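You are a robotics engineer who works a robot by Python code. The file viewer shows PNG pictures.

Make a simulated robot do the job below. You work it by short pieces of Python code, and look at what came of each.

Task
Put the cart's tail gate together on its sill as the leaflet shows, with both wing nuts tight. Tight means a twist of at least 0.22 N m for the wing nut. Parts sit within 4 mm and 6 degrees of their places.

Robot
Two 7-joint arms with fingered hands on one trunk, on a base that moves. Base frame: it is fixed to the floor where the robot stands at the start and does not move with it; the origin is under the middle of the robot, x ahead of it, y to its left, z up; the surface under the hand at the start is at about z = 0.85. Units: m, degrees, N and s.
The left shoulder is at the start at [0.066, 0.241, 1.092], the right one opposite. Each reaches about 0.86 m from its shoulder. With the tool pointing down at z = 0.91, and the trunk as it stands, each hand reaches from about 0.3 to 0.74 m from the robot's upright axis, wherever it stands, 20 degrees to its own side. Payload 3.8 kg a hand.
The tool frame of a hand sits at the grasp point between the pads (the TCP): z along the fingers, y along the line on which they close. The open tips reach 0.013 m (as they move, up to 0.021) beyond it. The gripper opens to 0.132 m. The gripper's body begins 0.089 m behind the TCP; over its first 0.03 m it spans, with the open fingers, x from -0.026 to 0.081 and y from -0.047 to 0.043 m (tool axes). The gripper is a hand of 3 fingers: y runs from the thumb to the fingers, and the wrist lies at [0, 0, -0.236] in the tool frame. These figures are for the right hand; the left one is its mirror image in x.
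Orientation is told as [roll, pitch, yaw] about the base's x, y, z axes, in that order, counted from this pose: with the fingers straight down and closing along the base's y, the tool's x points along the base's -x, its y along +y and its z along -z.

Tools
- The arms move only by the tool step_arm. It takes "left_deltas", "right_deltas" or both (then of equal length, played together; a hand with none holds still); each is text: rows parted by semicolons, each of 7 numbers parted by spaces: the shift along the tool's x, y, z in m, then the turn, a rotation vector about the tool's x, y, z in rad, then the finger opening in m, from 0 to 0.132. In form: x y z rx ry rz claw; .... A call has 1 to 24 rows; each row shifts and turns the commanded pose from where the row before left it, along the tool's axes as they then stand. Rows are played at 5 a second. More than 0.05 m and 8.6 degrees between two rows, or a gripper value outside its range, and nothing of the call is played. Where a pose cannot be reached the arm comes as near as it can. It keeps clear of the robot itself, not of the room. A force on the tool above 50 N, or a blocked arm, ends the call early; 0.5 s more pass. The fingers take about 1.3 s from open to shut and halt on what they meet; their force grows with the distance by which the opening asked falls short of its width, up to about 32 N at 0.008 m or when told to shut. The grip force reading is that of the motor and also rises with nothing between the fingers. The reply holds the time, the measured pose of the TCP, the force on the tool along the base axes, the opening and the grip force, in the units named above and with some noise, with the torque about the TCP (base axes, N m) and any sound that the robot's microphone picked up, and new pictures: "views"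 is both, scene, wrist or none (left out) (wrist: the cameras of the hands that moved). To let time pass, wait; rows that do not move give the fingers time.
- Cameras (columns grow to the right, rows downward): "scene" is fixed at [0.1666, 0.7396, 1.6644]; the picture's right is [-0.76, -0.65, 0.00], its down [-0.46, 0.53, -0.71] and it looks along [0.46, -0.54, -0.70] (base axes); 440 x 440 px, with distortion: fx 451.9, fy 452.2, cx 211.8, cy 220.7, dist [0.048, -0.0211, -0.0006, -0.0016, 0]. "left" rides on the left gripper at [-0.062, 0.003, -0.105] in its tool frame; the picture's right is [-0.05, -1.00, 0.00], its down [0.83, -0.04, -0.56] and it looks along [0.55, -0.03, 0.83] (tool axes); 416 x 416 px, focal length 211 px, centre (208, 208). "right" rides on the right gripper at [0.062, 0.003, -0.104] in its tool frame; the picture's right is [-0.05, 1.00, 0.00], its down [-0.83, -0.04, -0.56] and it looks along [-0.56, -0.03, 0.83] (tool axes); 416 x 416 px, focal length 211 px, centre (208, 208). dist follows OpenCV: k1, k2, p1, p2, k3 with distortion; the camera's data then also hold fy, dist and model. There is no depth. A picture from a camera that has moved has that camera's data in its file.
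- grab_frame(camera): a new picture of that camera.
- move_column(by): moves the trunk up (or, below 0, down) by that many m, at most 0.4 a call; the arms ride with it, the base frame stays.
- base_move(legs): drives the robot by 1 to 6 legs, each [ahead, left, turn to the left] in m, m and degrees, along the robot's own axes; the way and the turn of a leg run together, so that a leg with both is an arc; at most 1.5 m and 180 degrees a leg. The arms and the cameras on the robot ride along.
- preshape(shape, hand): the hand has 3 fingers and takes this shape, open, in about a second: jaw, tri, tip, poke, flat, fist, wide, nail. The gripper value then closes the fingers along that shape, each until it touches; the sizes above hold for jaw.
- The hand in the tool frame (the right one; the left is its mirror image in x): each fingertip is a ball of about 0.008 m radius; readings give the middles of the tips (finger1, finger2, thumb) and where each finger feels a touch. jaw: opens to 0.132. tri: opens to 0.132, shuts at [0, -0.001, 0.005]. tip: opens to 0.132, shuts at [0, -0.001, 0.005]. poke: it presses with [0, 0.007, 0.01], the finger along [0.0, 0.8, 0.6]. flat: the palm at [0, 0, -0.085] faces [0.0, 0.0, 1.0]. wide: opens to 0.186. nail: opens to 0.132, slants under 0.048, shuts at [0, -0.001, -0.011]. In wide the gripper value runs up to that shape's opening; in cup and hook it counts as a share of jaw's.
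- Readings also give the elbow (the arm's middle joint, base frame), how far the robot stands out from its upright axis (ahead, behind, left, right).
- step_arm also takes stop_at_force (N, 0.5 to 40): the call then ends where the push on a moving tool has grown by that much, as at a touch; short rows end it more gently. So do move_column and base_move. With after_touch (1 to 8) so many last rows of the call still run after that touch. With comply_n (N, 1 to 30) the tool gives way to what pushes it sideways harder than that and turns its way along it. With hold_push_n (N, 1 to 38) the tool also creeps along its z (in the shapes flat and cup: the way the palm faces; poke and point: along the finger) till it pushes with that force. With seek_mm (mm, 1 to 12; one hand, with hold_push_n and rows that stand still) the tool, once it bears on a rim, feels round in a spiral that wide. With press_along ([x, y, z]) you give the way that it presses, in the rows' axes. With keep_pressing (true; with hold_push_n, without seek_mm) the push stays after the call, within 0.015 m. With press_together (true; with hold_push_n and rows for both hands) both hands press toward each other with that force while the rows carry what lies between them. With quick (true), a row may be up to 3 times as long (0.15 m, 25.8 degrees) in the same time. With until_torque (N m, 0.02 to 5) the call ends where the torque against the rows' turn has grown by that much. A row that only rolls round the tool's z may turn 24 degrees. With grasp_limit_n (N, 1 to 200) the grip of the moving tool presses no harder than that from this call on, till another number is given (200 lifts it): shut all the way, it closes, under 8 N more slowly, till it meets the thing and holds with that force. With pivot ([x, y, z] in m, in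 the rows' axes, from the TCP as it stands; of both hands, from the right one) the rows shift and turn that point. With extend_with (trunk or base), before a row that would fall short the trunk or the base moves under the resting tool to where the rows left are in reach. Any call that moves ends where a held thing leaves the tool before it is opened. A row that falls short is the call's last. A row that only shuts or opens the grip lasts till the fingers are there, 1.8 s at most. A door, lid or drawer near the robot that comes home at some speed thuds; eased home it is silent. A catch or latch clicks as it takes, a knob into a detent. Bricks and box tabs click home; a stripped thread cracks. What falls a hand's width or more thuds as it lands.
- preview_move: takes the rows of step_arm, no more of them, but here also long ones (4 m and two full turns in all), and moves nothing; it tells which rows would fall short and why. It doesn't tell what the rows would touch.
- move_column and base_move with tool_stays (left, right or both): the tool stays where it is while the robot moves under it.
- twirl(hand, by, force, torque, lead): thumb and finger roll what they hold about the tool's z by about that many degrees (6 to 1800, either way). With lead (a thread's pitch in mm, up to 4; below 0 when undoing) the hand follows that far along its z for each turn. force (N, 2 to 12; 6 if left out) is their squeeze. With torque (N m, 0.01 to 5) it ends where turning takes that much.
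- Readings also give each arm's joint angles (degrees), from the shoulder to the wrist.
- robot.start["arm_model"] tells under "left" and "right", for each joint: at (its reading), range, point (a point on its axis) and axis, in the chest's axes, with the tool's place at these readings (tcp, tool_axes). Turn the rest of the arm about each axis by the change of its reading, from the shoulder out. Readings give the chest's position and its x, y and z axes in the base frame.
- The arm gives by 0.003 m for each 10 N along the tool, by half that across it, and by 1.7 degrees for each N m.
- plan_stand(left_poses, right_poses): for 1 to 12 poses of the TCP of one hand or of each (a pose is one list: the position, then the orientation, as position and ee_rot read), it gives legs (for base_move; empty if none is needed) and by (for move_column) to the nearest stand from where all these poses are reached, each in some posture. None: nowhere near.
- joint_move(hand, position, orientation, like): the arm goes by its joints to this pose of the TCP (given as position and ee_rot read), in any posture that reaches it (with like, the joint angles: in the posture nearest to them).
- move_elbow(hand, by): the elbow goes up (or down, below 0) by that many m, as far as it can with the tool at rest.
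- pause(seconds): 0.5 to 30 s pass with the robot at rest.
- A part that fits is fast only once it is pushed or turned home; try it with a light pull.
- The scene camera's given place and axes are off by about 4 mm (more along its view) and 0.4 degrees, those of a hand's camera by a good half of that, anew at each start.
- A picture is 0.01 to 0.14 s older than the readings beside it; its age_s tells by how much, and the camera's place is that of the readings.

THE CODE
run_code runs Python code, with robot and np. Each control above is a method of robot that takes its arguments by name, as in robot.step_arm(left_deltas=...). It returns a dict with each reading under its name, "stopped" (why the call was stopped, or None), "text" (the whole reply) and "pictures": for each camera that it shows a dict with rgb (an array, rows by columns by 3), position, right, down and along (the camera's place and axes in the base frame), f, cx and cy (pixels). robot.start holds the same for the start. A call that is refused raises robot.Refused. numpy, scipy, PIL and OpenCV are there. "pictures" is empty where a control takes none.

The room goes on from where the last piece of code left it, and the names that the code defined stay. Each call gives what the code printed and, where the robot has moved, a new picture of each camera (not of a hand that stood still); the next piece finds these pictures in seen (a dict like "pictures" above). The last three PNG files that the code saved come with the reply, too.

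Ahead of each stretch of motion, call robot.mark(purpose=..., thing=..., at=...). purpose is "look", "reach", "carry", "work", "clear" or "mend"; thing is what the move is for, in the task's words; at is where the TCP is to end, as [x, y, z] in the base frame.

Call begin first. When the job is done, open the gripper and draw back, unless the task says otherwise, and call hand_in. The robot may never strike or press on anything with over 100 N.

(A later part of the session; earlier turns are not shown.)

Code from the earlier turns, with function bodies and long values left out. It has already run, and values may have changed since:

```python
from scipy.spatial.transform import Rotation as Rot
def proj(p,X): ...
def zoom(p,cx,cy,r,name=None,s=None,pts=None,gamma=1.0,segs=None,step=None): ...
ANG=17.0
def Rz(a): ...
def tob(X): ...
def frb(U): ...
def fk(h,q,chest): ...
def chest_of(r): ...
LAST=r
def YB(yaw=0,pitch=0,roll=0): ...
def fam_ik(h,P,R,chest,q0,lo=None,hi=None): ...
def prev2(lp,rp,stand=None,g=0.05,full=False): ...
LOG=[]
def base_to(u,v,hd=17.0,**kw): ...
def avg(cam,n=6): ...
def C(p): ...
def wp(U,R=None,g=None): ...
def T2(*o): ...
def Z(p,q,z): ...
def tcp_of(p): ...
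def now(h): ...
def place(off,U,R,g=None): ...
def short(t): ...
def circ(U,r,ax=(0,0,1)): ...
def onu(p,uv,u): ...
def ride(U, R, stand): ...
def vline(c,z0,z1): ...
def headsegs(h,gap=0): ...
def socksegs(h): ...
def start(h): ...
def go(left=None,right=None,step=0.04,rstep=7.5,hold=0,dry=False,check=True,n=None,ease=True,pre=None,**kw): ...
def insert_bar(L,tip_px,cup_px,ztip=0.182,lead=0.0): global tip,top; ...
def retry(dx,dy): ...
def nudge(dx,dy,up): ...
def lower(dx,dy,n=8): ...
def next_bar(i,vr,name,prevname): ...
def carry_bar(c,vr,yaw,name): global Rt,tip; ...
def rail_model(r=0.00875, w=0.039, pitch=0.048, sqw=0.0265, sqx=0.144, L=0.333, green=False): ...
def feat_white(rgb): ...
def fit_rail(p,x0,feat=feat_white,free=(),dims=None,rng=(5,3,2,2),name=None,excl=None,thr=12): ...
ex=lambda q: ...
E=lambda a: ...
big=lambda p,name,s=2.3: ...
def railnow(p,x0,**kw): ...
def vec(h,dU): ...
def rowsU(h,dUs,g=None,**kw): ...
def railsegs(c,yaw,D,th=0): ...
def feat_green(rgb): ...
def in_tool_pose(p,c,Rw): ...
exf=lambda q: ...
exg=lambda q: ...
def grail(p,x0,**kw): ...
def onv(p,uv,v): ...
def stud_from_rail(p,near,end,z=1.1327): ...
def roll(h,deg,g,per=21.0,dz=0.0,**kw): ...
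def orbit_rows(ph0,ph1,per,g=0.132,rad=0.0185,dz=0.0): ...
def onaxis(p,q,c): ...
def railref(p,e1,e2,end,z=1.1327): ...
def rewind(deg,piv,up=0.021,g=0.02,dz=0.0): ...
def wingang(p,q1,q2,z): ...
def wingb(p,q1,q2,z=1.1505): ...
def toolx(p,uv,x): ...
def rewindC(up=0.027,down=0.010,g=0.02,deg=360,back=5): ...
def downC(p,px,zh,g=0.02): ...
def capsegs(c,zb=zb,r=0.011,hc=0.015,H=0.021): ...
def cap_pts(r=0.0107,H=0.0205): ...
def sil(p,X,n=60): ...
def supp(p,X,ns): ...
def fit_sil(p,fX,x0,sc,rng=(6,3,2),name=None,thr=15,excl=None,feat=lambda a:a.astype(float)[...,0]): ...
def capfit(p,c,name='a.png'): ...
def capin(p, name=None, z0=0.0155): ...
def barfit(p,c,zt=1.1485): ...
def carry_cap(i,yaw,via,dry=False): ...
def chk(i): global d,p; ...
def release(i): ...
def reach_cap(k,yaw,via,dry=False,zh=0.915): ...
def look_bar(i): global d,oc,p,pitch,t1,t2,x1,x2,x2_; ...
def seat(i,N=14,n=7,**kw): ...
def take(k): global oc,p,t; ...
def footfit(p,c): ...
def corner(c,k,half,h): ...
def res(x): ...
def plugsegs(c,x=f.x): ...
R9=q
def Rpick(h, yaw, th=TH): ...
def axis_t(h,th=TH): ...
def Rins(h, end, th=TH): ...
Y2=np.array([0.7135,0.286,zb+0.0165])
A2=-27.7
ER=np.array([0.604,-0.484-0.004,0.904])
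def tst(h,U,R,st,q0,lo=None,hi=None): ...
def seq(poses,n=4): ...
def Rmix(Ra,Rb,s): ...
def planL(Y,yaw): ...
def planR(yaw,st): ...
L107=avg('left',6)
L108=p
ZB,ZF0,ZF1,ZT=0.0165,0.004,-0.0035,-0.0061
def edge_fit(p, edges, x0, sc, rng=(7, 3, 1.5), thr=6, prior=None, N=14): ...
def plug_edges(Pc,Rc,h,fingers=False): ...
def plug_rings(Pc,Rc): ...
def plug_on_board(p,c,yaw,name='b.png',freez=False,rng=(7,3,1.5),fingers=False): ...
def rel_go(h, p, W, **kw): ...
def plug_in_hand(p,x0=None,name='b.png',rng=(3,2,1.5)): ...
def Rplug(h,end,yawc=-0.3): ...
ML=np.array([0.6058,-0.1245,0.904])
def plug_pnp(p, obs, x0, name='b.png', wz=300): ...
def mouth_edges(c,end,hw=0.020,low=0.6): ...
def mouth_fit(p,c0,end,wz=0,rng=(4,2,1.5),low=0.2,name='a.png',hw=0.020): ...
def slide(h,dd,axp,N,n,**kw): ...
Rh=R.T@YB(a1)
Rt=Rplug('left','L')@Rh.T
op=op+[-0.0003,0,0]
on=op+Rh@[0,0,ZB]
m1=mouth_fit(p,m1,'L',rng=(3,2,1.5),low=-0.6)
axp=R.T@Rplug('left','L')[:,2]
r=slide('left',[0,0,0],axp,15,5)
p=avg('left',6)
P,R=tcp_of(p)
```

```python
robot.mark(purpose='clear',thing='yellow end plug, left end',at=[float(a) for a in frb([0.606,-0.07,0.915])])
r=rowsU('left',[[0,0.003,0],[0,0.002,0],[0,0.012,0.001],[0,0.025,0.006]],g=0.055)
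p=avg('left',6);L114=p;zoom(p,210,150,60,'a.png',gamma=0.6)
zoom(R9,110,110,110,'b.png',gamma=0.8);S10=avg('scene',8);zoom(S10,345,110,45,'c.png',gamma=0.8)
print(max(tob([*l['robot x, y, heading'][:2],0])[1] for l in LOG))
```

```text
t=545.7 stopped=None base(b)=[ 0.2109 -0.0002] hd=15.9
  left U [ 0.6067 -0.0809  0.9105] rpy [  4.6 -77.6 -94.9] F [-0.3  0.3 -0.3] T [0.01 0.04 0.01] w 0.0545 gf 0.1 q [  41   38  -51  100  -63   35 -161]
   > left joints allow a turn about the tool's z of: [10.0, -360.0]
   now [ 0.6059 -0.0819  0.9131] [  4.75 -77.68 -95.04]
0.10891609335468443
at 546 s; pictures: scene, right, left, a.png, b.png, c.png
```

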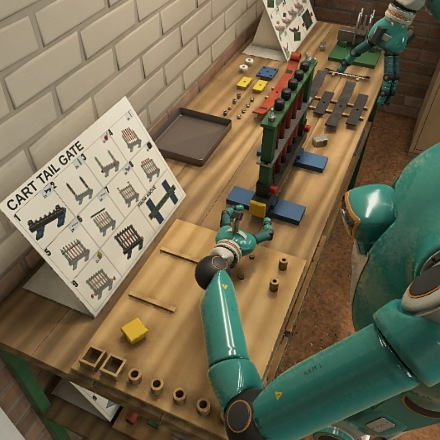

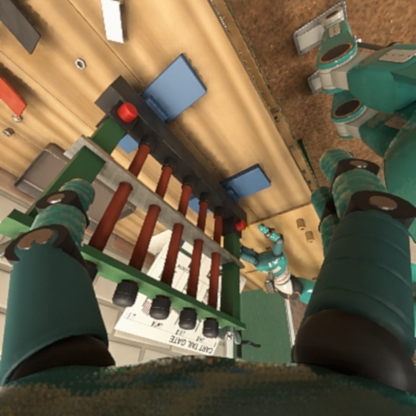

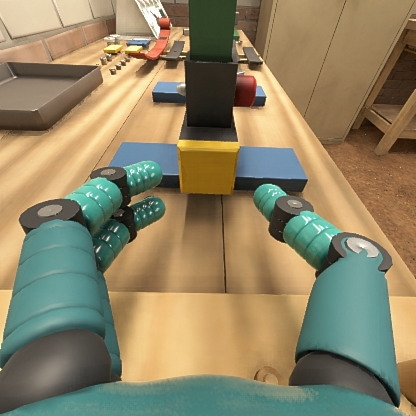

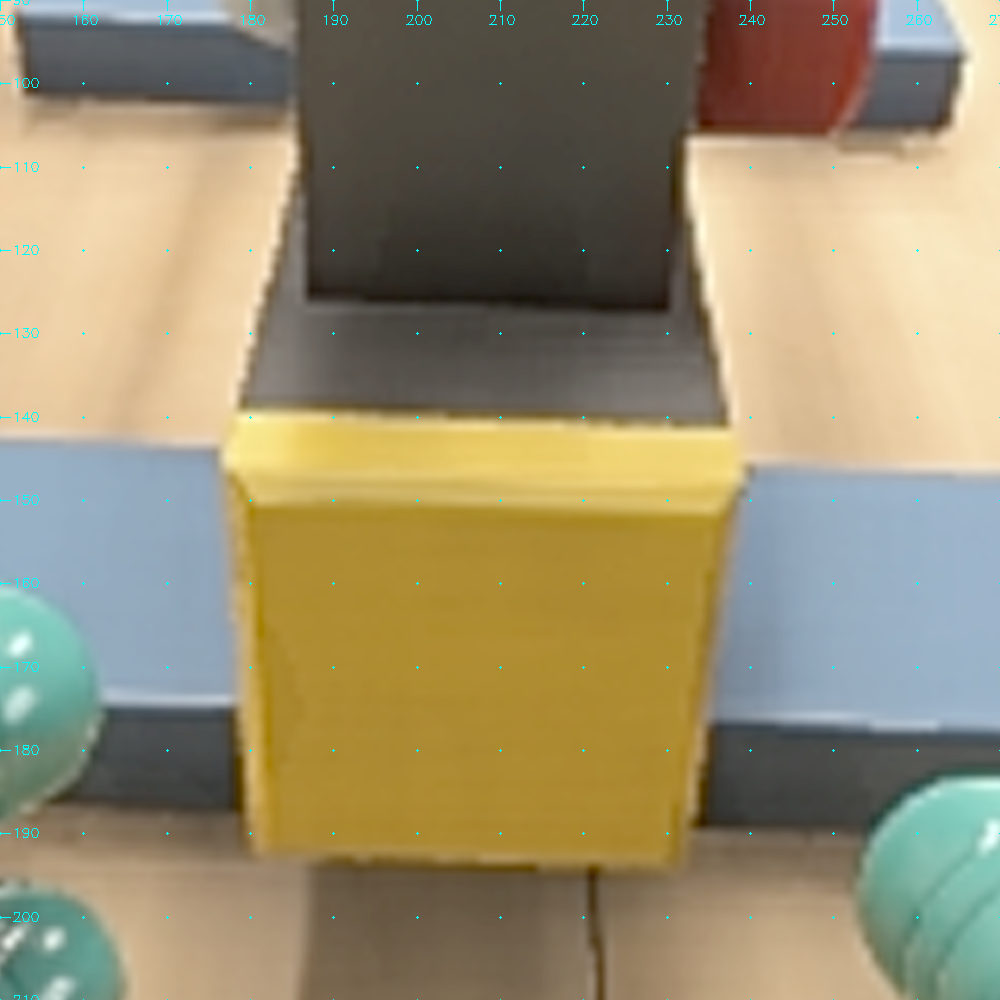

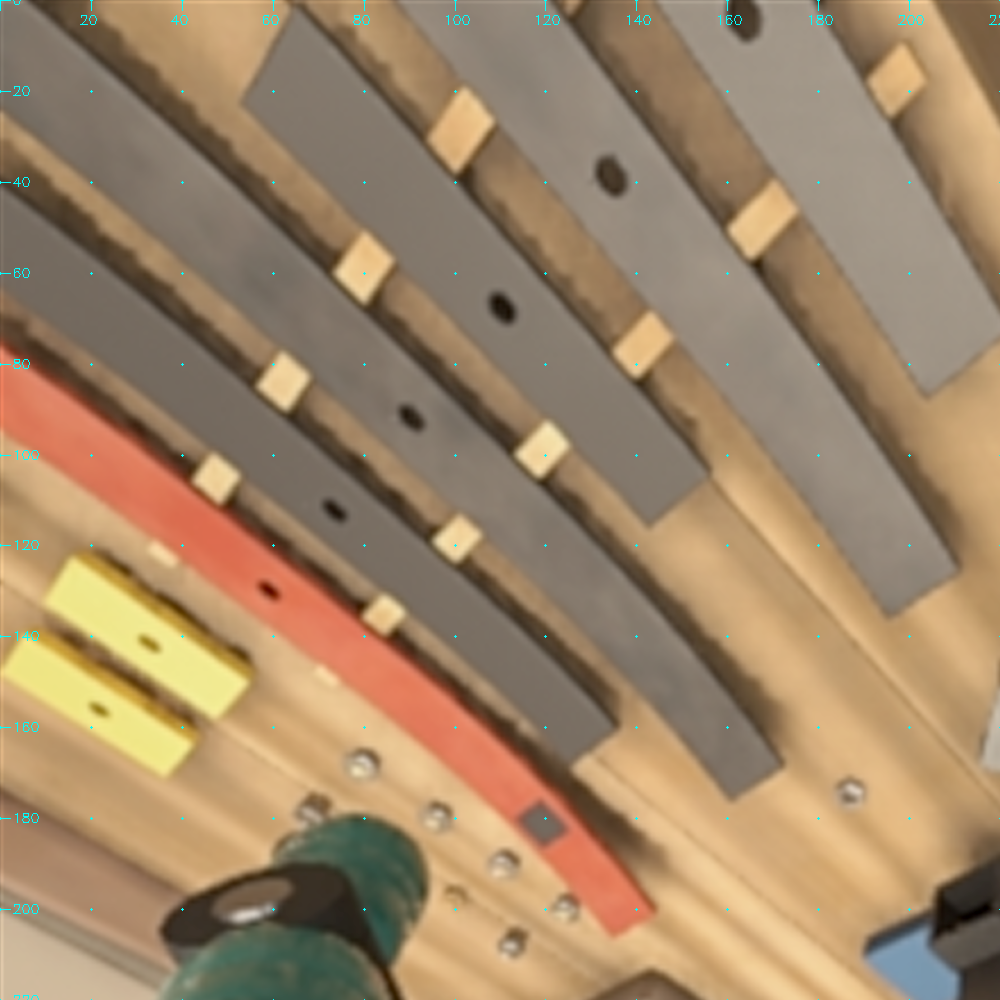

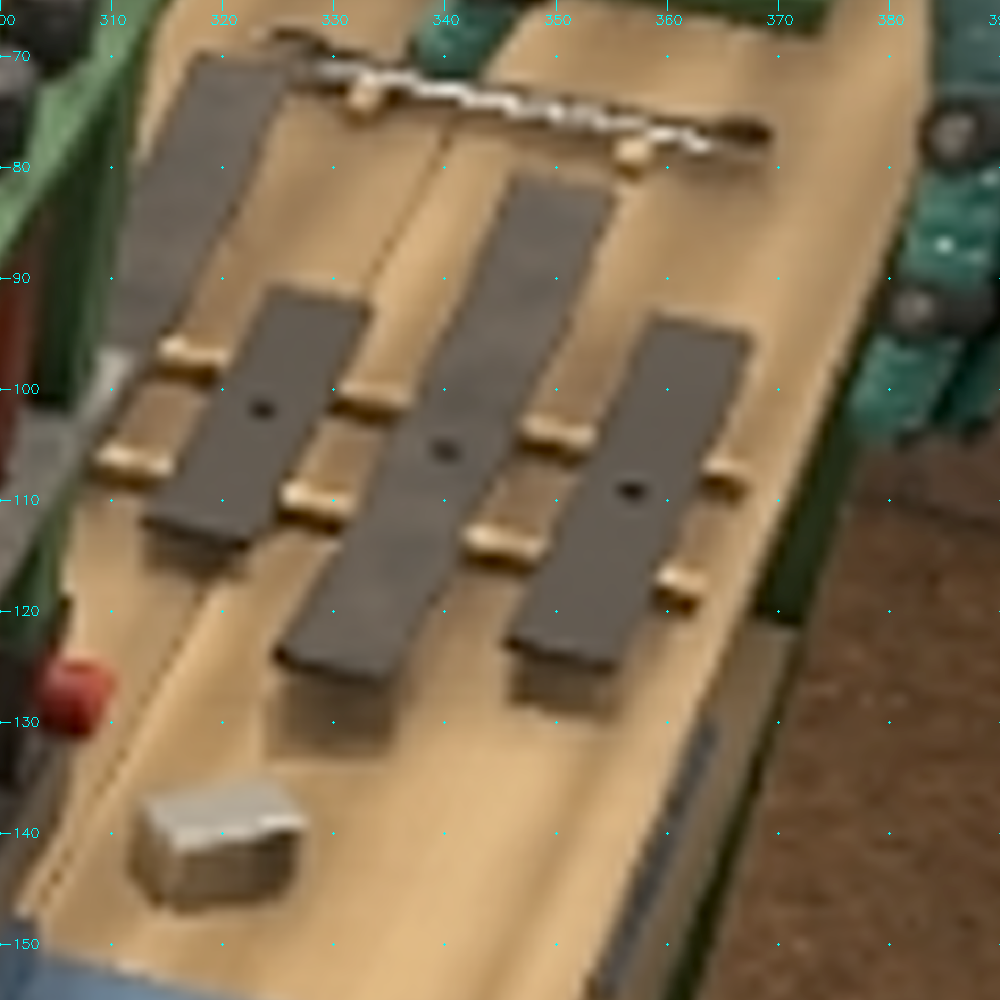

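```python
for n,a,b in [('leaf1 end',(204,87),(345.7,122.5)),('leaf2 end',(195.7,135.7),(324.5,123.5)),('leaf2 end b',(211,125),(335,125.7)),('leaf3 end',(143,115.7),(312.7,111.3)),('leaf3 end b',(156.5,104.5),(322.5,113.3)),('leaf2 hole',(134.3,38.5),(340,105.5)),('leaf3 hole',(110.3,67.7),(323.6,101.8)),('leaf3 far',(53,22),(324.3,90.7))]:
    X,e=T2((R9,a),(S10,b));print(n,X.round(4),np.round(e,1).tolist())
for px in [(161,176),(172.3,168.5)]: print('leaf4 end',Z(R9,px,0.895))
zoom(L108,200,260,60,'a.png');zoom(S10,125,350,50,'b.png');
```

```text
leaf1 end [ 0.5    -0.6469  0.8693] [[0.8, -0.6], [-0.4, -0.2]]
leaf2 end [ 0.5566 -0.5979  0.8793] [[0.2, -0.2], [-0.1, -0.1]]
leaf2 end b [ 0.5237 -0.5981  0.8798] [[0.3, -0.2], [-0.1, -0.1]]
leaf3 end [ 0.6125 -0.6724  0.867 ] [[-0.1, 0.1], [0.1, 0.1]]
leaf3 end b [ 0.5795 -0.6714  0.8681] [[-0.2, 0.2], [0.1, 0.1]]
leaf2 hole [ 0.5398 -0.7458  0.8663] [[0.2, -0.2], [-0.1, -0.1]]
leaf3 hole [ 0.5955 -0.746   0.8669] [[0.1, -0.1], [-0.0, -0.0]]
leaf3 far [ 0.6121 -0.8206  0.8663] [[-0.1, 0.1], [0.0, 0.0]]
leaf4 end [ 0.6613 -0.5772  0.895 ]
leaf4 end [ 0.6295 -0.5777  0.895 ]
at 546 s; pictures: a.png, b.png
```

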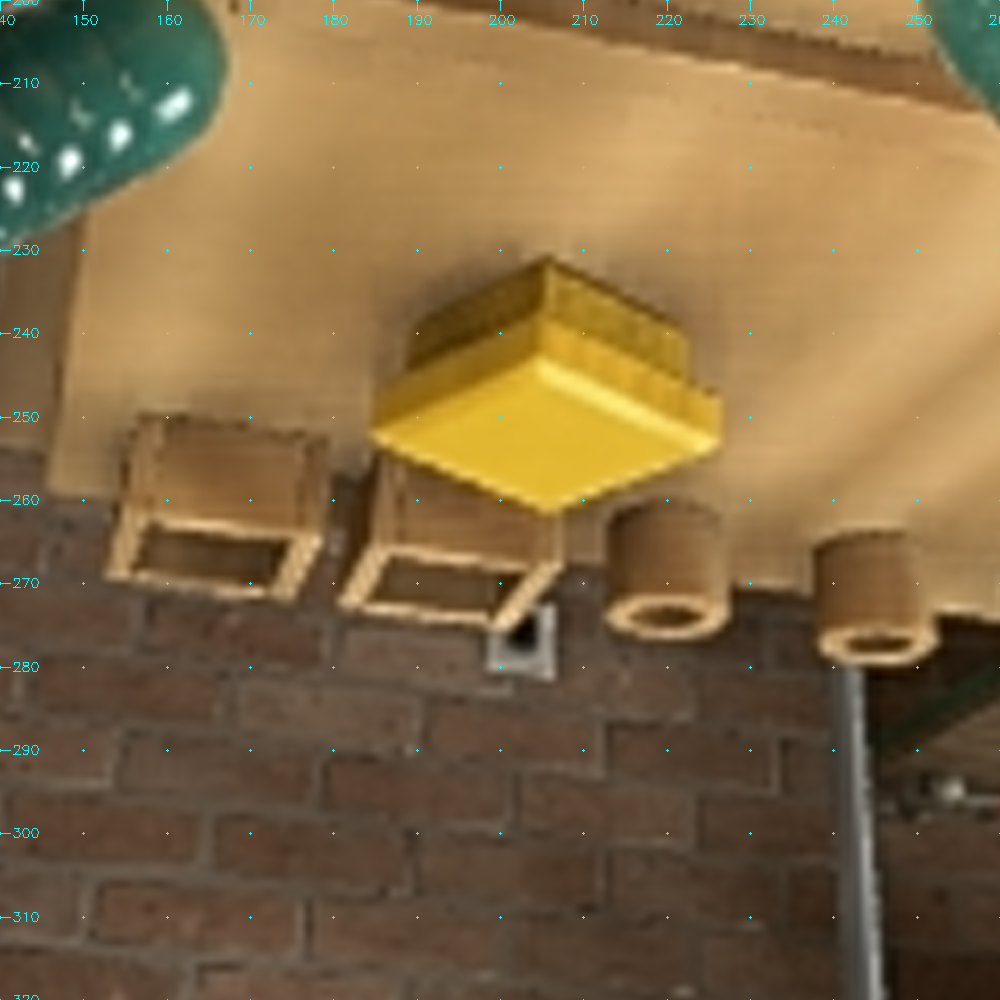

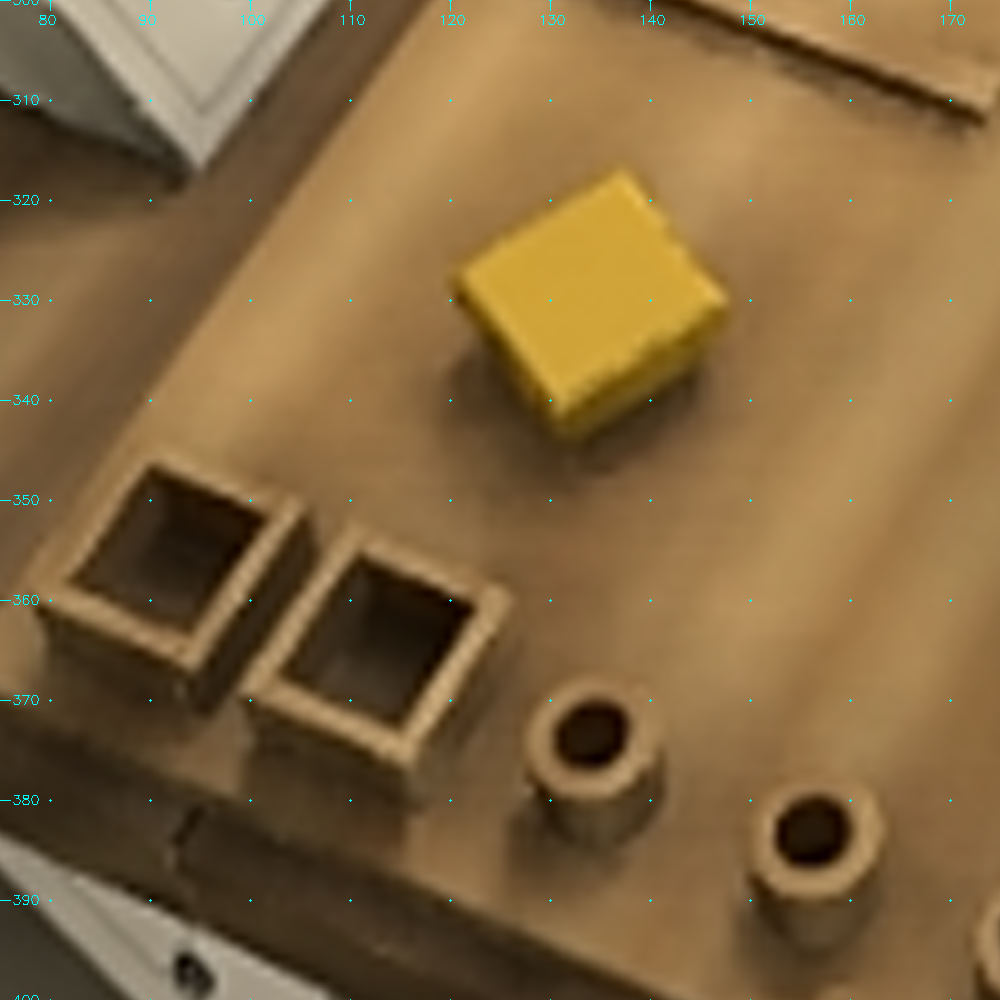

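```python
print(onu(R9,(161,176),0.668),onu(R9,(172.3,168.5),0.635))
print(T2((L108,(207.5,267.5)),(S10,(126,359.5))),T2((L108,(184,265.3)),(S10,(110,353))),T2((L108,(220,274)),(S10,(134,373.5))))
TH=14;gR=np.array([-0.0005,-0.001,0.0046])
Rp2=Rpick('right',A2+90,TH);Ri2=Rins('right','R',TH);Rr=now('right')[1]
sA=(0.2147,0.18,17.0);sB=(0.2147,-0.22,17.0)
def planB(sA,sB,uu=0.55):
    a=lambda U,R:ride(U,R,sA);b=lambda U,R:ride(U,R,sB)
    Rv=YB(10,0,0)
    return [a([0.53,-0.16,1.22],YB(58)),a([0.58,0.02,1.2],YB(60)),a([0.69,0.25,1.02],Rp2),a(Y2,Rp2),a(Y2+[0,0,0.08],Rp2),a([0.62,0.08,1.2],YB(30)),a([0.57,-0.15,1.23],YB(0)),
            b([0.59,-0.60,1.15],Rmix(YB(-30),Ri2,0.3)),b(ER+[0,-0.06,0.06],Rmix(YB(-30),Ri2,0.85)),b(ER+[0,-0.03,0.005],Ri2),b(ER,Ri2)]
for sA_,sB_ in[(sA,sB),((0.2147,0.12,17),sB),(sA,(0.2147,-0.15,17)),(sA,(0.2147,-0.3,17))]:
    print(sA_,sB_,prev2(None,planB(sA_,sB_)))
q=np.array(LAST['right_joint angles'])
for (P_,R_) in planB(sA,sB):
    q,e,mm,pts=fam_ik('right',P_,R_,chest_of(LAST),q);print(round(e*1000),round(mm),np.round(q).astype(int),(tob(pts[3])).round(2))
```

```text
[ 0.668  -0.5735  0.8868] [ 0.635  -0.5743  0.8873]
(array([0.6935, 0.3456, 0.8813]), [array([-0.3,  0.1]), array([0.2, 0. ])]) (array([0.7297, 0.347 , 0.8817]), [array([ 0.6, -0.2]), array([-0.5, -0.1])]) (array([0.6655, 0.3638, 0.8823]), [array([ 0.1, -0. ]), array([-0.1, -0. ])])
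(0.2147, 0.18, 17.0) (0.2147, -0.22, 17.0) right hand would fall short: row 2, 3, 4, 5, 6, 7, 9, 10, 11 (row 2: joint 2 at its end (1 is at the shoulder); short by 0.022 m and 0.0 degrees; anot
(0.2147, 0.12, 17) (0.2147, -0.22, 17.0) right hand would fall short: row 2, 3, 4, 5, 6, 7, 9, 10, 11 (row 2: joint 2 at its end (1 is at the shoulder); short by 0.077 m and 0.0 degrees; anot
(0.2147, 0.18, 17.0) (0.2147, -0.15, 17) right hand would fall short: row 2, 3, 4, 5, 6, 7, 9, 10, 11 (row 2: joint 2 at its end (1 is at the shoulder); short by 0.022 m and 0.0 degrees; anot
(0.2147, 0.18, 17.0) (0.2147, -0.3, 17) right hand would fall short: row 2, 3, 4, 5, 6, 7, 9, 10, 11 (row 2: joint 2 at its end (1 is at the shoulder); short by 0.022 m and 0.0 degrees; anot
0 17 [  -5  130   37  104  134  -98 -115] [ 0.26 -0.48  1.4 ]
8 0 [-49 147  90 100 127 -94 -91] [ 0.39 -0.42  1.38]
136 0 [-66 147  80 119 101 -32 -80] [ 0.41 -0.44  1.32]
229 0 [-66 147  66 122  88 -19 -74] [ 0.41 -0.44  1.32]
192 0 [-66 147  73 120  95 -24 -77] [ 0.41 -0.44  1.32]
38 0 [-50 147  90 101 125 -83 -60] [ 0.39 -0.42  1.38]
0 13 [ -23  134   53   94  131 -100  -58] [ 0.3  -0.47  1.4 ]
0 19 [-43 128  52  81 144 -95 -33] [ 0.32 -0.5   1.35]
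36 0 [-66 123  47  97 164 -60 -25] [ 0.3  -0.53  1.3 ]
60 0 [-66 121  43 108 164 -43 -15] [ 0.29 -0.53  1.29]
59 0 [-66 124  44 111 164 -38 -13] [ 0.31 -0.52  1.3 ]
at 546 s; pictures: scene
```

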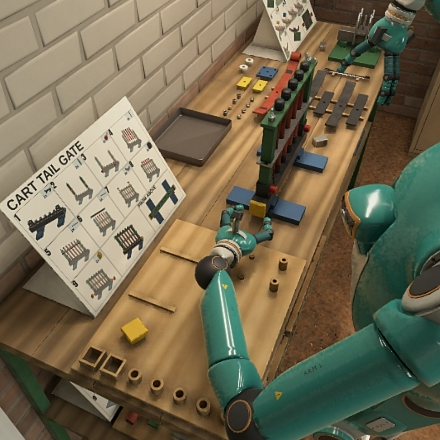

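```python
print('fan base',Z(L107,(243,286),0.03),Z(L107,(228,286),0.03),Z(L107,(243,275),0.03))
def planC(sA,sB,var=0):
    a=lambda U,R:ride(U,R,sA);b=lambda U,R:ride(U,R,sB)
    out=[a([0.49,-0.15,1.05],YB(58)),a([0.53,-0.04,1.02],YB(59)),a([0.60,0.10,1.0],YB(60)),a([0.69,0.26,0.97],Rp2),a(Y2,Rp2),a(Y2+[0,0,0.08],Rp2)]
    if var==0: back=[a([0.64,0.12,1.12],YB(40)),a([0.60,-0.05,1.23],YB(10)),b([0.60,-0.60,1.17],Rmix(YB(-30),Ri2,0.2))]
    else: back=[a([0.58,0.06,1.02],YB(40)),a([0.50,-0.12,1.02],YB(10)),b([0.54,-0.60,1.03],Rmix(YB(-30),Ri2,0.4))]
    return out+back+[b(ER+[0,-0.06,0.06],Rmix(YB(-30),Ri2,0.85)),b(ER+[0,-0.03,0.005],Ri2),b(ER,Ri2)]
for sA_,sB_ in[(sA,sB),((0.2147,0.12,17),sB),((0.2147,0.25,17),sB),(sA,(0.2147,-0.15,17)),(sA,(0.2147,-0.3,17))]:
    for var in(0,1): print(sA_,sB_,var,short(prev2(None,planC(sA_,sB_,var))))
q=np.array(LAST['right_joint angles'])
for i,(P_,R_) in enumerate(planC(sA,sB)):
    q,e,mm,pts=fam_ik('right',P_,R_,chest_of(LAST),q);print(round(e*1000),round(mm),np.round(q).astype(int),(tob(pts[3])+[0,sA[1] if i<8 else sB[1],0]).round(2))
```

```text
fan base [0.0546 1.5924 0.03  ] [0.2011 1.6099 0.03  ] [0.0903 1.4307 0.03  ]
(0.2147, 0.18, 17.0) (0.2147, -0.22, 17.0) 0 3,4,5,6,7,8,10,11,12:joint 1, 2 at its end 
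(0.2147, 0.18, 17.0) (0.2147, -0.22, 17.0) 1 3,4,5,6,7,8,10,11,12:joint 1, 2 at its end 
(0.2147, 0.12, 17) (0.2147, -0.22, 17.0) 0 3,4,5,6,7,8,9,10,11,12:joint 1, 2 at its end 
(0.2147, 0.12, 17) (0.2147, -0.22, 17.0) 1 3,4,5,6,7,8,10,11,12:joint 1, 2 at its end 
(0.2147, 0.25, 17) (0.2147, -0.22, 17.0) 0 3,4,5,6,7,8,10,11,12:joint 1, 2 at its end 
(0.2147, 0.25, 17) (0.2147, -0.22, 17.0) 1 3,4,5,6,7,10,11,12:joint 1, 2 at its end 
(0.2147, 0.18, 17.0) (0.2147, -0.15, 17) 0 3,4,5,6,7,8,10,11,12:joint 1, 2 at its end 
(0.2147, 0.18, 17.0) (0.2147, -0.15, 17) 1 3,4,5,6,7,8,10,11,12:joint 1, 2 at its end 
(0.2147, 0.18, 17.0) (0.2147, -0.3, 17) 0 3,4,5,6,7,8,10,11,12:joint 1, 2 at its end 
(0.2147, 0.18, 17.0) (0.2147, -0.3, 17) 1 3,4,5,6,7,8,10,11,12:joint 1, 2 at its end 
0 14 [ -38  115   56  130  113  -82 -100] [ 0.26 -0.35  1.31]
0 8 [-48 139  62 126 115 -67 -87] [ 0.36 -0.28  1.36]
49 0 [-66 147  81 120 106 -58 -80] [ 0.41 -0.26  1.32]
160 0 [-66 147  74 121  97 -27 -78] [ 0.41 -0.26  1.32]
229 0 [-66 147  66 122  88 -19 -74] [ 0.41 -0.26  1.32]
192 0 [-66 147  73 120  95 -24 -77] [ 0.41 -0.26  1.32]
56 0 [-60 147  90 109 117 -69 -66] [ 0.4  -0.25  1.35]
0 1 [ -41  146   77   89  129 -100  -55] [ 0.37 -0.24  1.4 ]
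0 16 [-39 131  53  81 138 -97 -35] [ 0.32 -0.71  1.36]
36 0 [-66 123  47  97 164 -60 -25] [ 0.3  -0.75  1.3 ]
60 0 [-66 121  43 108 164 -43 -15] [ 0.29 -0.75  1.29]
59 0 [-66 124  44 111 164 -38 -13] [ 0.31 -0.74  1.3 ]
at 546 s; pictures: scene
```

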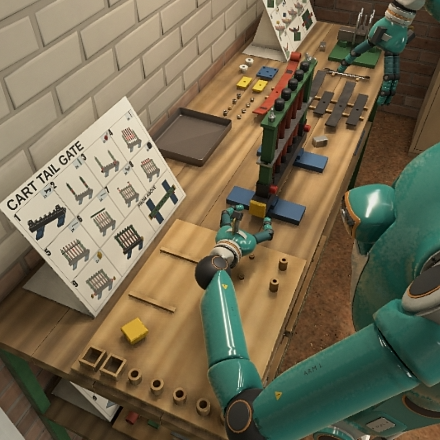

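```python
def lean(R,au,av):   # swing the fingers toward +u by au and +v by av (degrees)
    return Rz(ANG)@Rot.from_rotvec(np.radians([av,-au,0])).as_matrix()@Rz(-ANG)@R
def planD(sA,sB,w1,w2,var=0):
    a=lambda U,R:ride(U,R,sA);pc=planC(sA,sB,var)
    return [a(*w1),a(*w2)]+pc[2:]
res_=[]
for z1 in(1.05,0.98):
  for av in(0,25,45):
    for au in(0,20):
      for yw in(55,20):
        w1=([0.48,-0.17,z1],lean(YB(yw),au,av));w2=([0.53,-0.02,z1-0.02],lean(YB(yw),au,av*0.7))
        print(z1,av,au,yw,short(prev2(None,planD(sA,sB,w1,w2))))
```

```text
1.05 0 0 55 3,4,5,6,7,8,10,11,12:joint 1, 2 at its end 
1.05 0 0 20 3,4,5,6,7,8,10,11,12:joint 1, 2 at its end 
1.05 0 20 55 1,2,3,4,5,6,7,8,10,11,12:joint 4 at its end 
1.05 0 20 20 1,2,3,4,5,6,7,8,10,11,12:joint 4 at its end 
1.05 25 0 55 4,5,6,7:the arm would meet the other arm
1.05 25 0 20 3,4,5,6,7,8,10,11,12:joint 1, 2 at its end 
1.05 25 20 55 3,4,5,6,7,8,10,11,12:joint 1, 2 at its end 
1.05 25 20 20 3,4,5,6,7,8,10,11,12:joint 1, 2 at its end 
1.05 45 0 55 4,5,6,7:the arm would meet the other arm
1.05 45 0 20 4,5,6,7:the arm would meet the other arm
1.05 45 20 55 3,4,5,6,7,8,10,11,12:joint 1, 2 at its end 
1.05 45 20 20 3,4,5,6,7,8,10,11,12:joint 1, 2 at its end 
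0.98 0 0 55 4,5,6,7:the arm would meet the other arm
0.98 0 0 20 3,4,5,6,7,8,10,11,12:joint 1, 2 at its end 
0.98 0 20 55 1,2,3,4,5,6,7,8,10,11,12:joint 1, 4 at its end 
0.98 0 20 20 1,2,3,4,5,6,7,8,10,11,12:joint 1, 4 at its end 
0.98 25 0 55 4,5,6,7:the arm would meet the other arm
0.98 25 0 20 4,5,6,7:the arm would meet the other arm
0.98 25 20 55 3,4,5,6,7,8,10,11,12:joint 1, 2 at its end 
0.98 25 20 20 3,4,5,6,7,8,10,11,12:joint 1, 2 at its end 
0.98 45 0 55 4,5,6,7:the arm would meet the other arm
0.98 45 0 20 4,5,6,7:the arm would meet the other arm
0.98 45 20 55 4,5,6,7:the arm would meet the other arm
0.98 45 20 20 4,5,6,7:the arm would meet the other arm
at 546 s; pictures: scene
```

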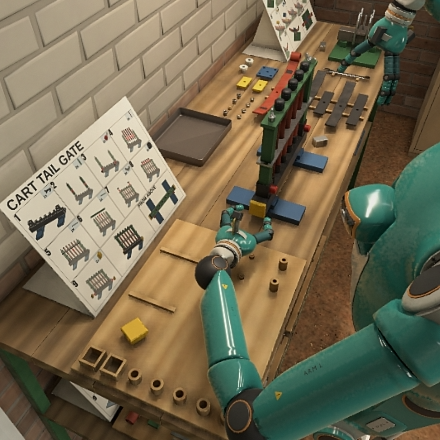

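```python
Pl,Rl=now('left');Rpark=YB(-60)
WL=[wp([0.60,0.03,0.97],Rmix(Rl,Rpark,0.25),0.06),wp([0.56,0.24,1.05],Rmix(Rl,Rpark,0.7),0.09),wp([0.50,0.42,1.08],Rpark,0.1)]
w1=([0.47,-0.17,0.99],lean(YB(55),0,40));w2=([0.53,-0.02,0.98],lean(YB(55),0,30))
WR=[(*ride(*w1,sA),0.05)]
pl=go(left=WL,right=WR,step=0.047,dry=True)
lp=[(w[0],w[1]) for w in WL];rp=planD(sA,sB,w1,w2)
print(prev2(lp,[rp[0]]*2+rp));print(prev2(lp,[rp[0]]*2+planD(sA,sB,w1,w2,1)))
q=np.array(LAST['right_joint angles'])
for i,(P_,R_) in enumerate(rp):
    q,e,mm,pts=fam_ik('right',P_,R_,chest_of(LAST),q);print(round(e*1000),round(mm),np.round(q).astype(int),(tob(pts[3])+[0,sA[1] if i<8 else sB[1],0]).round(2))
```

```text
13 rows; preview: every row is in reach
every row is in reach
every row is in reach
0 26 [ -34   89   33  118  130  -74 -135] [ 0.16 -0.38  1.2 ]
0 16 [ -47  131   40  125  138  -37 -119] [ 0.33 -0.31  1.34]
49 0 [-66 147  81 120 106 -58 -80] [ 0.41 -0.26  1.32]
160 0 [-66 147  74 121  97 -27 -78] [ 0.41 -0.26  1.32]
229 0 [-66 147  66 122  88 -19 -74] [ 0.41 -0.26  1.32]
192 0 [-66 147  73 120  95 -24 -77] [ 0.41 -0.26  1.32]
56 0 [-60 147  90 109 117 -69 -66] [ 0.4  -0.25  1.35]
0 1 [ -41  146   77   89  129 -100  -55] [ 0.37 -0.24  1.4 ]
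0 16 [-39 131  53  81 138 -97 -35] [ 0.32 -0.71  1.36]
36 0 [-66 123  47  97 164 -60 -25] [ 0.3  -0.75  1.3 ]
60 0 [-66 121  43 108 164 -43 -15] [ 0.29 -0.75  1.29]
59 0 [-66 124  44 111 164 -38 -13] [ 0.31 -0.74  1.3 ]
at 546 s; pictures: scene
```

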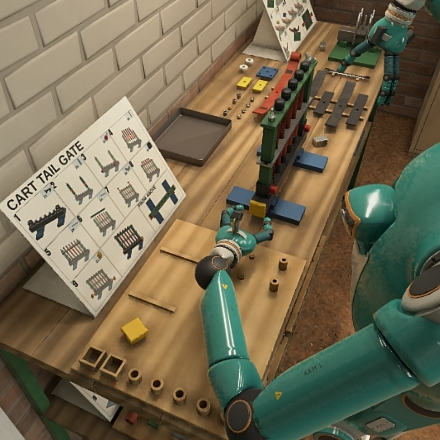

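```python
robot.mark(purpose='reach',thing='second yellow end plug (right hand; left hand draws back)',at=[float(a) for a in frb(Y2)])
r=go(left=WL,right=WR,step=0.047);print(tob(r['left_elbow']),tob(r['right_elbow']),r['stands out'])
print(prev2(None,planD(sA,sB,w1,w2)));print(prev2(None,planD(sA,sB,w1,w2,1)))
for v_ in(0.12,0.18,0.25):
    s_=(0.2147,v_,17);print(v_,short(prev2(None,planD(s_,sB,w1,w2)[1:])))
```

```text
t=549.5 stopped=None base(b)=[ 0.2109 -0.0002] hd=15.9
  left U [0.5036 0.4192 1.0781] rpy [  0.2  -0.4 -59.8] F [-0.5 -0.4 -0.6] T [-0.01  0.01 -0.04] w 0.0982 gf 0.0 q [  69  119  -54  124  -65   86 -122]
  right U [ 0.4603 -0.3564  0.9894] rpy [ 25.1 -32.2  46.9] F [ 0.2 -0.1  0.5] T [-0.02  0.01 -0.03] w 0.0502 gf 0.0 q [ -14   71   30  119  117  -92 -123]
   > left joints allow a turn about the tool's z of: [50.0, -310.0]
   > right joints allow a turn about the tool's z of: [310.0, -50.0]
   now left [0.5041 0.4182 1.0785] [  0.19  -0.52 -59.81] err mm [ 4.1 -1.8 -1.5]
   now right [ 0.4597 -0.3558  0.9905] [ 25.08 -32.25  46.77] err mm [ 0.3 -0.8  0.5]
[0.2279 0.5361 1.318 ] [ 0.173  -0.553   1.0955] [0.358, 0.28, 0.613, 0.621]
every row is in reach
every row is in reach
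0.12 OK
0.18 OK
0.25 OK
at 550 s; pictures: scene, right, left
```

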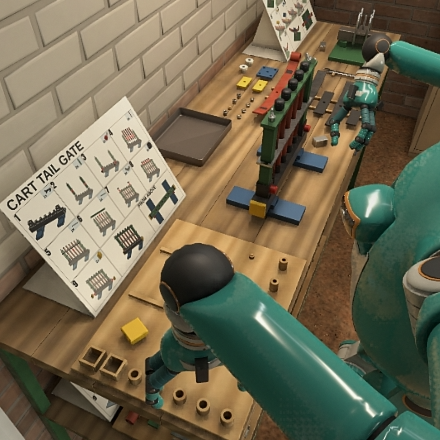

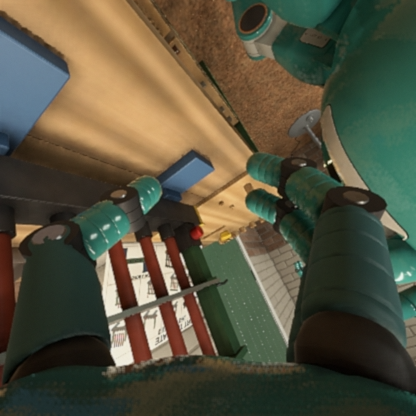

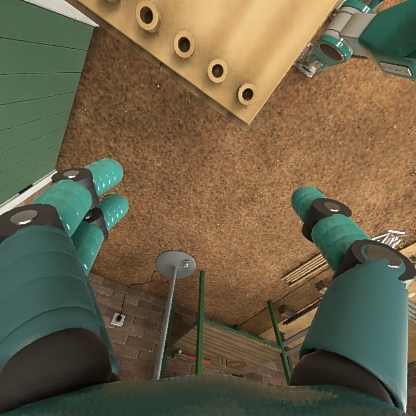

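```python
r=base_to(0.2147,0.20,17.0);print(tob(r['right_elbow']))
W=[wp([0.505,-0.01,0.985],lean(YB(56),0,27),0.05),wp([0.59,0.13,0.99],lean(YB(59),0,12),0.05),wp([0.685,0.26,0.975],Rp2,0.05),place(gR,Y2+[0,0,0.04],Rp2,0.05)]
pl=go(right=W,step=0.047,dry=True)
for P_,R_,g_ in pl['right']: print(tob(P_).round(3),tob(P_-0.236*R_[:,2]).round(3))
```

```text
t=551.8 stopped=None base(b)=[0.218  0.1987] hd=16.9
  left U [0.4986 0.6268 1.079 ] rpy [  0.1  -0.5 -58.7] F [ 0.2  0.  -1.3] T [-0.03  0.02 -0.02] w 0.0982 gf 0.0 q [  69  119  -54  124  -65   86 -122]
  right U [ 0.4713 -0.1472  0.9909] rpy [ 24.9 -32.2  48.1] F [ 0.3 -0.3  0.9] T [-0.    0.02  0.01] w 0.0502 gf 0.0 q [ -14   71   29  119  117  -92 -123]
[ 0.1852 -0.3545  1.0968]
13 rows; preview: every row is in reach
[ 0.474 -0.125  0.989] [ 0.472 -0.27   1.175]
[ 0.483 -0.082  0.987] [ 0.482 -0.214  1.183]
[ 0.495 -0.039  0.985] [ 0.495 -0.157  1.19 ]
[0.51  0.003 0.985] [ 0.51  -0.099  1.198]
[0.531 0.042 0.986] [ 0.531 -0.044  1.206]
[0.555 0.08  0.988] [0.555 0.008 1.213]
[0.58  0.116 0.99 ] [0.581 0.061 1.219]
[0.605 0.153 0.99 ] [0.601 0.104 1.22 ]
[0.631 0.19  0.987] [0.619 0.14  1.218]
[0.657 0.226 0.983] [0.639 0.176 1.213]
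[0.684 0.259 0.975] [0.658 0.209 1.204]
[0.705 0.279 0.943] [0.678 0.229 1.172]
[0.712 0.285 0.922] [0.685 0.234 1.151]
at 552 s; pictures: scene, right, left
```

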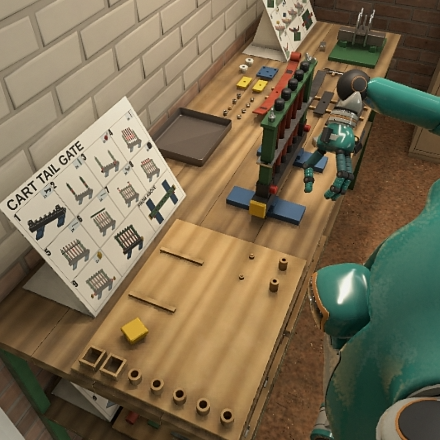

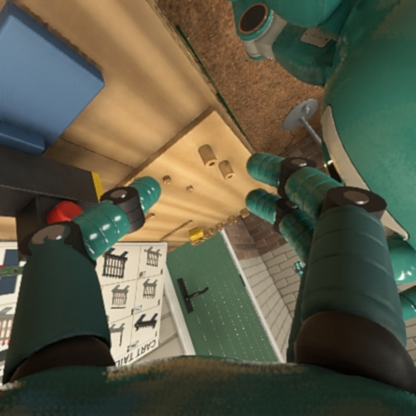

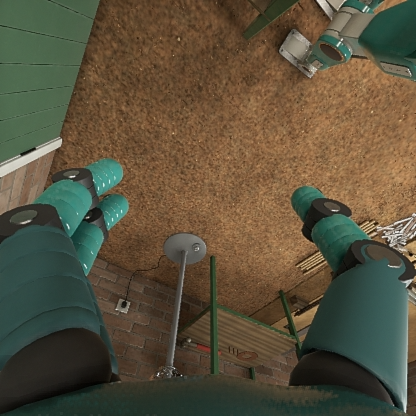

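```python
qr=np.array(LAST['right_joint angles']);_,_,pts=fk('right',qr,chest_of(LAST));pts=tob(np.array(pts));Sh=pts[1];Lu=np.linalg.norm(pts[3]-Sh);Lf=np.linalg.norm(pts[5]-pts[3]);print(Sh,Lu,Lf,pts[3])
lo=np.array([0.585,-0.475,0.88]);hi=np.array([0.625,-0.133,1.155])
dbox=lambda X:np.linalg.norm(np.maximum(0,np.maximum(lo-X,X-hi)),axis=-1)
def worst(S,Wr,phis=np.radians(np.arange(0,360,10))):
    a=Wr-S;D=np.linalg.norm(a);a/=D;x=(Lu**2-Lf**2+D**2)/(2*D);rr=np.sqrt(max(Lu**2-x*x,0));e1=np.array([0,0,1.])-a*a[2];e1/=np.linalg.norm(e1);e2=np.cross(a,e1);o=[]
    for f_ in phis:
        El=S+a*x+rr*(np.cos(f_)*e1+np.sin(f_)*e2);w=np.linspace(0,1,12)[:,None]
        o.append(min(dbox(El+(Wr-El)*w).min(),dbox(S+(El-S)*w).min()))
    return min(o),np.degrees(phis[int(np.argmin(o))])
for dv,du in((0,0),(0.05,0),(0.1,0),(0.15,0),(0.05,-0.04),(0.1,-0.04)):
    print(dv,du,[round(worst(Sh+[du,dv,0],tob(P_-0.236*R_[:,2]))[0],3) for P_,R_,g_ in pl['right'][3:]])
```

```text
[ 0.2114 -0.042   1.184 ] 0.3238236540318036 0.2990374285742271 [ 0.1853 -0.3524  1.0955]
0 0 [np.float64(0.092), np.float64(0.093), np.float64(0.083), np.float64(0.07), np.float64(0.065), np.float64(0.061), np.float64(0.066), np.float64(0.089), np.float64(0.113), np.float64(0.122)]
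0.05 0 [np.float64(0.092), np.float64(0.101), np.float64(0.099), np.float64(0.089), np.float64(0.083), np.float64(0.077), np.float64(0.078), np.float64(0.095), np.float64(0.115), np.float64(0.123)]
0.1 0 [np.float64(0.092), np.float64(0.109), np.float64(0.115), np.float64(0.11), np.float64(0.105), np.float64(0.099), np.float64(0.097), np.float64(0.108), np.float64(0.124), np.float64(0.13)]
0.15 0 [np.float64(0.092), np.float64(0.113), np.float64(0.129), np.float64(0.132), np.float64(0.13), np.float64(0.125), np.float64(0.122), np.float64(0.127), np.float64(0.139), np.float64(0.144)]
0.05 -0.04 [np.float64(0.092), np.float64(0.106), np.float64(0.109), np.float64(0.108), np.float64(0.108), np.float64(0.11), np.float64(0.117), np.float64(0.135), np.float64(0.156), np.float64(0.165)]
0.1 -0.04 [np.float64(0.092), np.float64(0.111), np.float64(0.123), np.float64(0.126), np.float64(0.127), np.float64(0.128), np.float64(0.133), np.float64(0.146), np.float64(0.163), np.float64(0.17)]
at 552 s; pictures: none, as the robot has not moved
```

```python
r=base_to(0.20,0.29,17.0)
W=[wp([0.515,0.06,0.985],lean(YB(57),0,24),0.05),wp([0.59,0.17,0.99],lean(YB(59),0,10),0.05),wp([0.685,0.265,0.975],Rp2,0.05),place(gR,Y2+[0,0,0.04],Rp2,0.05)]
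pl=go(right=W,step=0.047,dry=True)
_,_,pts=fk('right',np.array(r['right_joint angles']),chest_of(r));Sh=tob(pts[1])
wc=[round(float(worst(Sh,tob(P_-0.236*R_[:,2]))[0]),3) for P_,R_,g_ in pl['right']];print(wc)
if min(wc)>0.085:
    r=go(right=W,step=0.047);print(tob(r['right_elbow']))
    p=avg('right',8);R11=p;big(p,'a.png');P,R=tcp_of(p);zoom(C(p),210,150,60,'b.png',segs=plug_rings(frb(Y2),YB(A2+90)));
```

```text
t=554.6 stopped=stopped in leg 1: the robot was blocked (the scanner: something stands in the base's way); the commanded pose is now the measured one base(b)=[0.2136 0.217 ] hd=17.1
  left U [0.494  0.6454 1.0782] rpy [  0.2  -0.4 -58.7] F [0.3 0.2 0. ] T [-0.   -0.01 -0.02] w 0.0982 gf 0.1 q [  69  119  -54  124  -65   86 -122]
  right U [ 0.4676 -0.1296  0.9897] rpy [ 25.  -32.3  48. ] F [-0.1 -0.6  0. ] T [-0.01 -0.02  0.02] w 0.0502 gf 0.0 q [ -14   71   29  119  117  -92 -123]
   > stops so far: 1
   > stopped in leg 1: the robot was blocked (the scanner: something stands in the base's way); the commanded pose is now the measured one
13 rows; preview: every row is in reach
[0.093, 0.103, 0.104, 0.104, 0.111, 0.101, 0.086, 0.074, 0.07, 0.077, 0.097, 0.117, 0.124]
at 555 s; pictures: scene, right, left
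```

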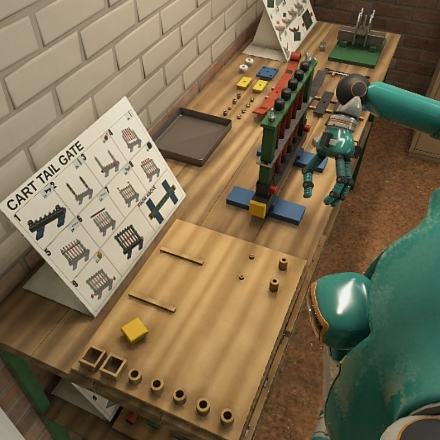

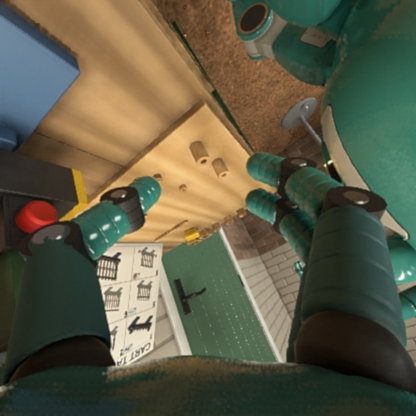

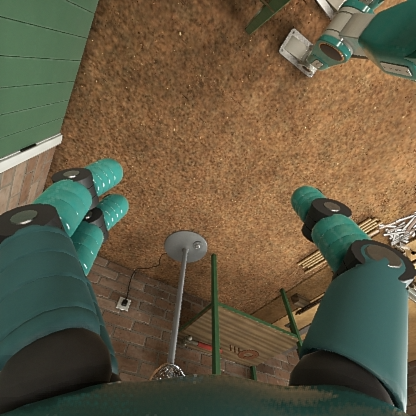

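```python
l=[l for l in LOG if abs(l['time_s']-545.7)<0.05][0];El=np.array(l['left_elbow']);cam=np.array(S10['position']);ax=tob(El-cam)
q_=proj(C(S10),El[None])[0];zoom(C(S10),round(q_[0]),round(q_[1])-20,80,'a.png',segs=[circ(tob(El),r_,ax) for r_ in(0.04,0.05,0.06)]);print(tob(El))
lo=np.array([0.588,-0.475,0.88]);hi=np.array([0.625,-0.135,1.135])
print([round(float(worst(Sh,tob(P_-0.236*R_[:,2]))[0]),3) for P_,R_,g_ in pl['right']],Sh)
```

```text
[0.4261 0.3892 0.9756]
[0.098, 0.109, 0.112, 0.114, 0.117, 0.108, 0.09, 0.078, 0.077, 0.085, 0.103, 0.122, 0.129] [ 0.2082 -0.0229  1.1825]
at 555 s; pictures: a.png
```

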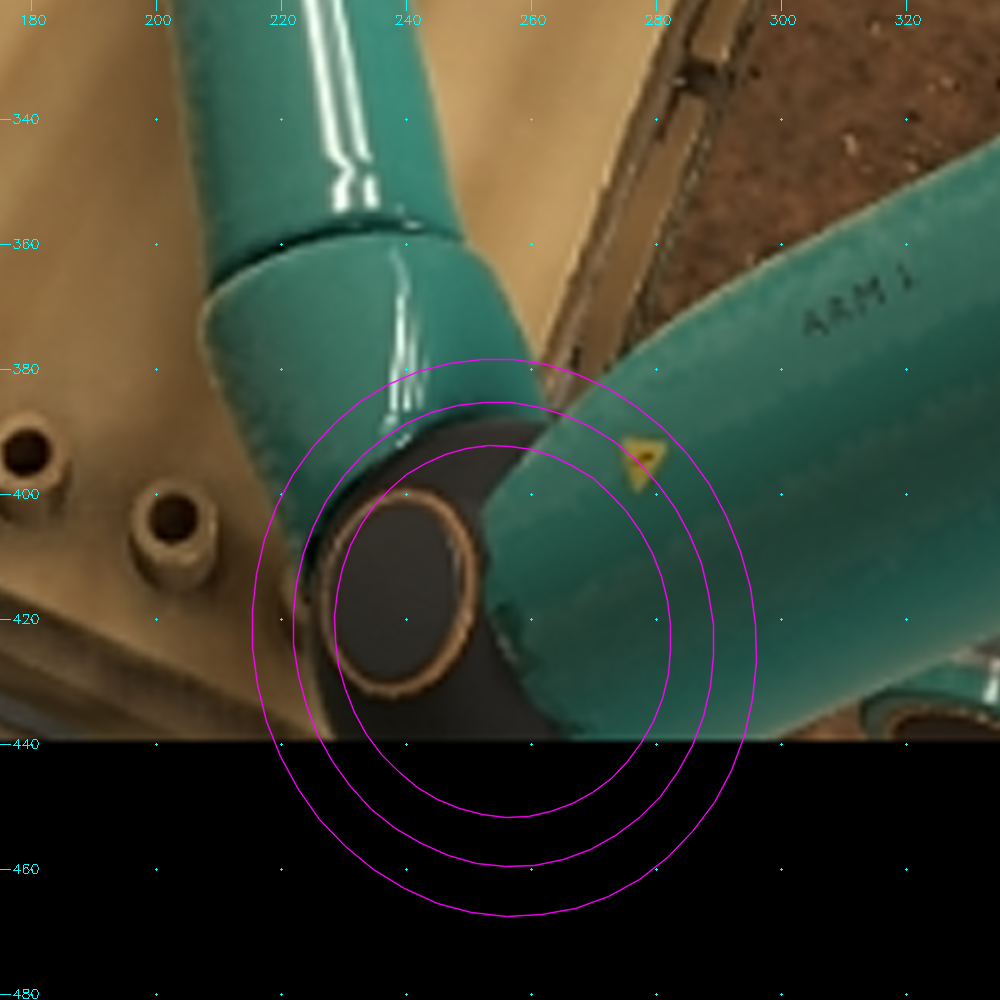

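```python
r=go(right=W,step=0.047);print(tob(r['right_elbow']))
p=avg('right',8);R11=p;big(p,'a.png');P,R=tcp_of(p);zoom(C(p),210,150,60,'b.png',segs=plug_rings(frb(Y2),YB(A2+90)));
```

```text
t=558.4 stopped=None base(b)=[0.2136 0.217 ] hd=17.1
  right U [0.7144 0.2857 0.9263] rpy [ -0.2 -14.2  62.2] F [-0.2 -0.7 -0.3] T [ 0.   -0.02  0.02] w 0.0502 gf 0.1 q [ 80  21 -58  78  70 -85 -84]
   > right joints allow a turn about the tool's z of: [290.0, -90.0]
   > stops so far: 1
   now right [0.7128 0.2866 0.9269] [ -0.3  -14.29  62.23] err mm [0.9 1.5 4.6]
[ 0.5519 -0.0301  1.1162]
at 558 s; pictures: scene, right, a.png, b.png
```

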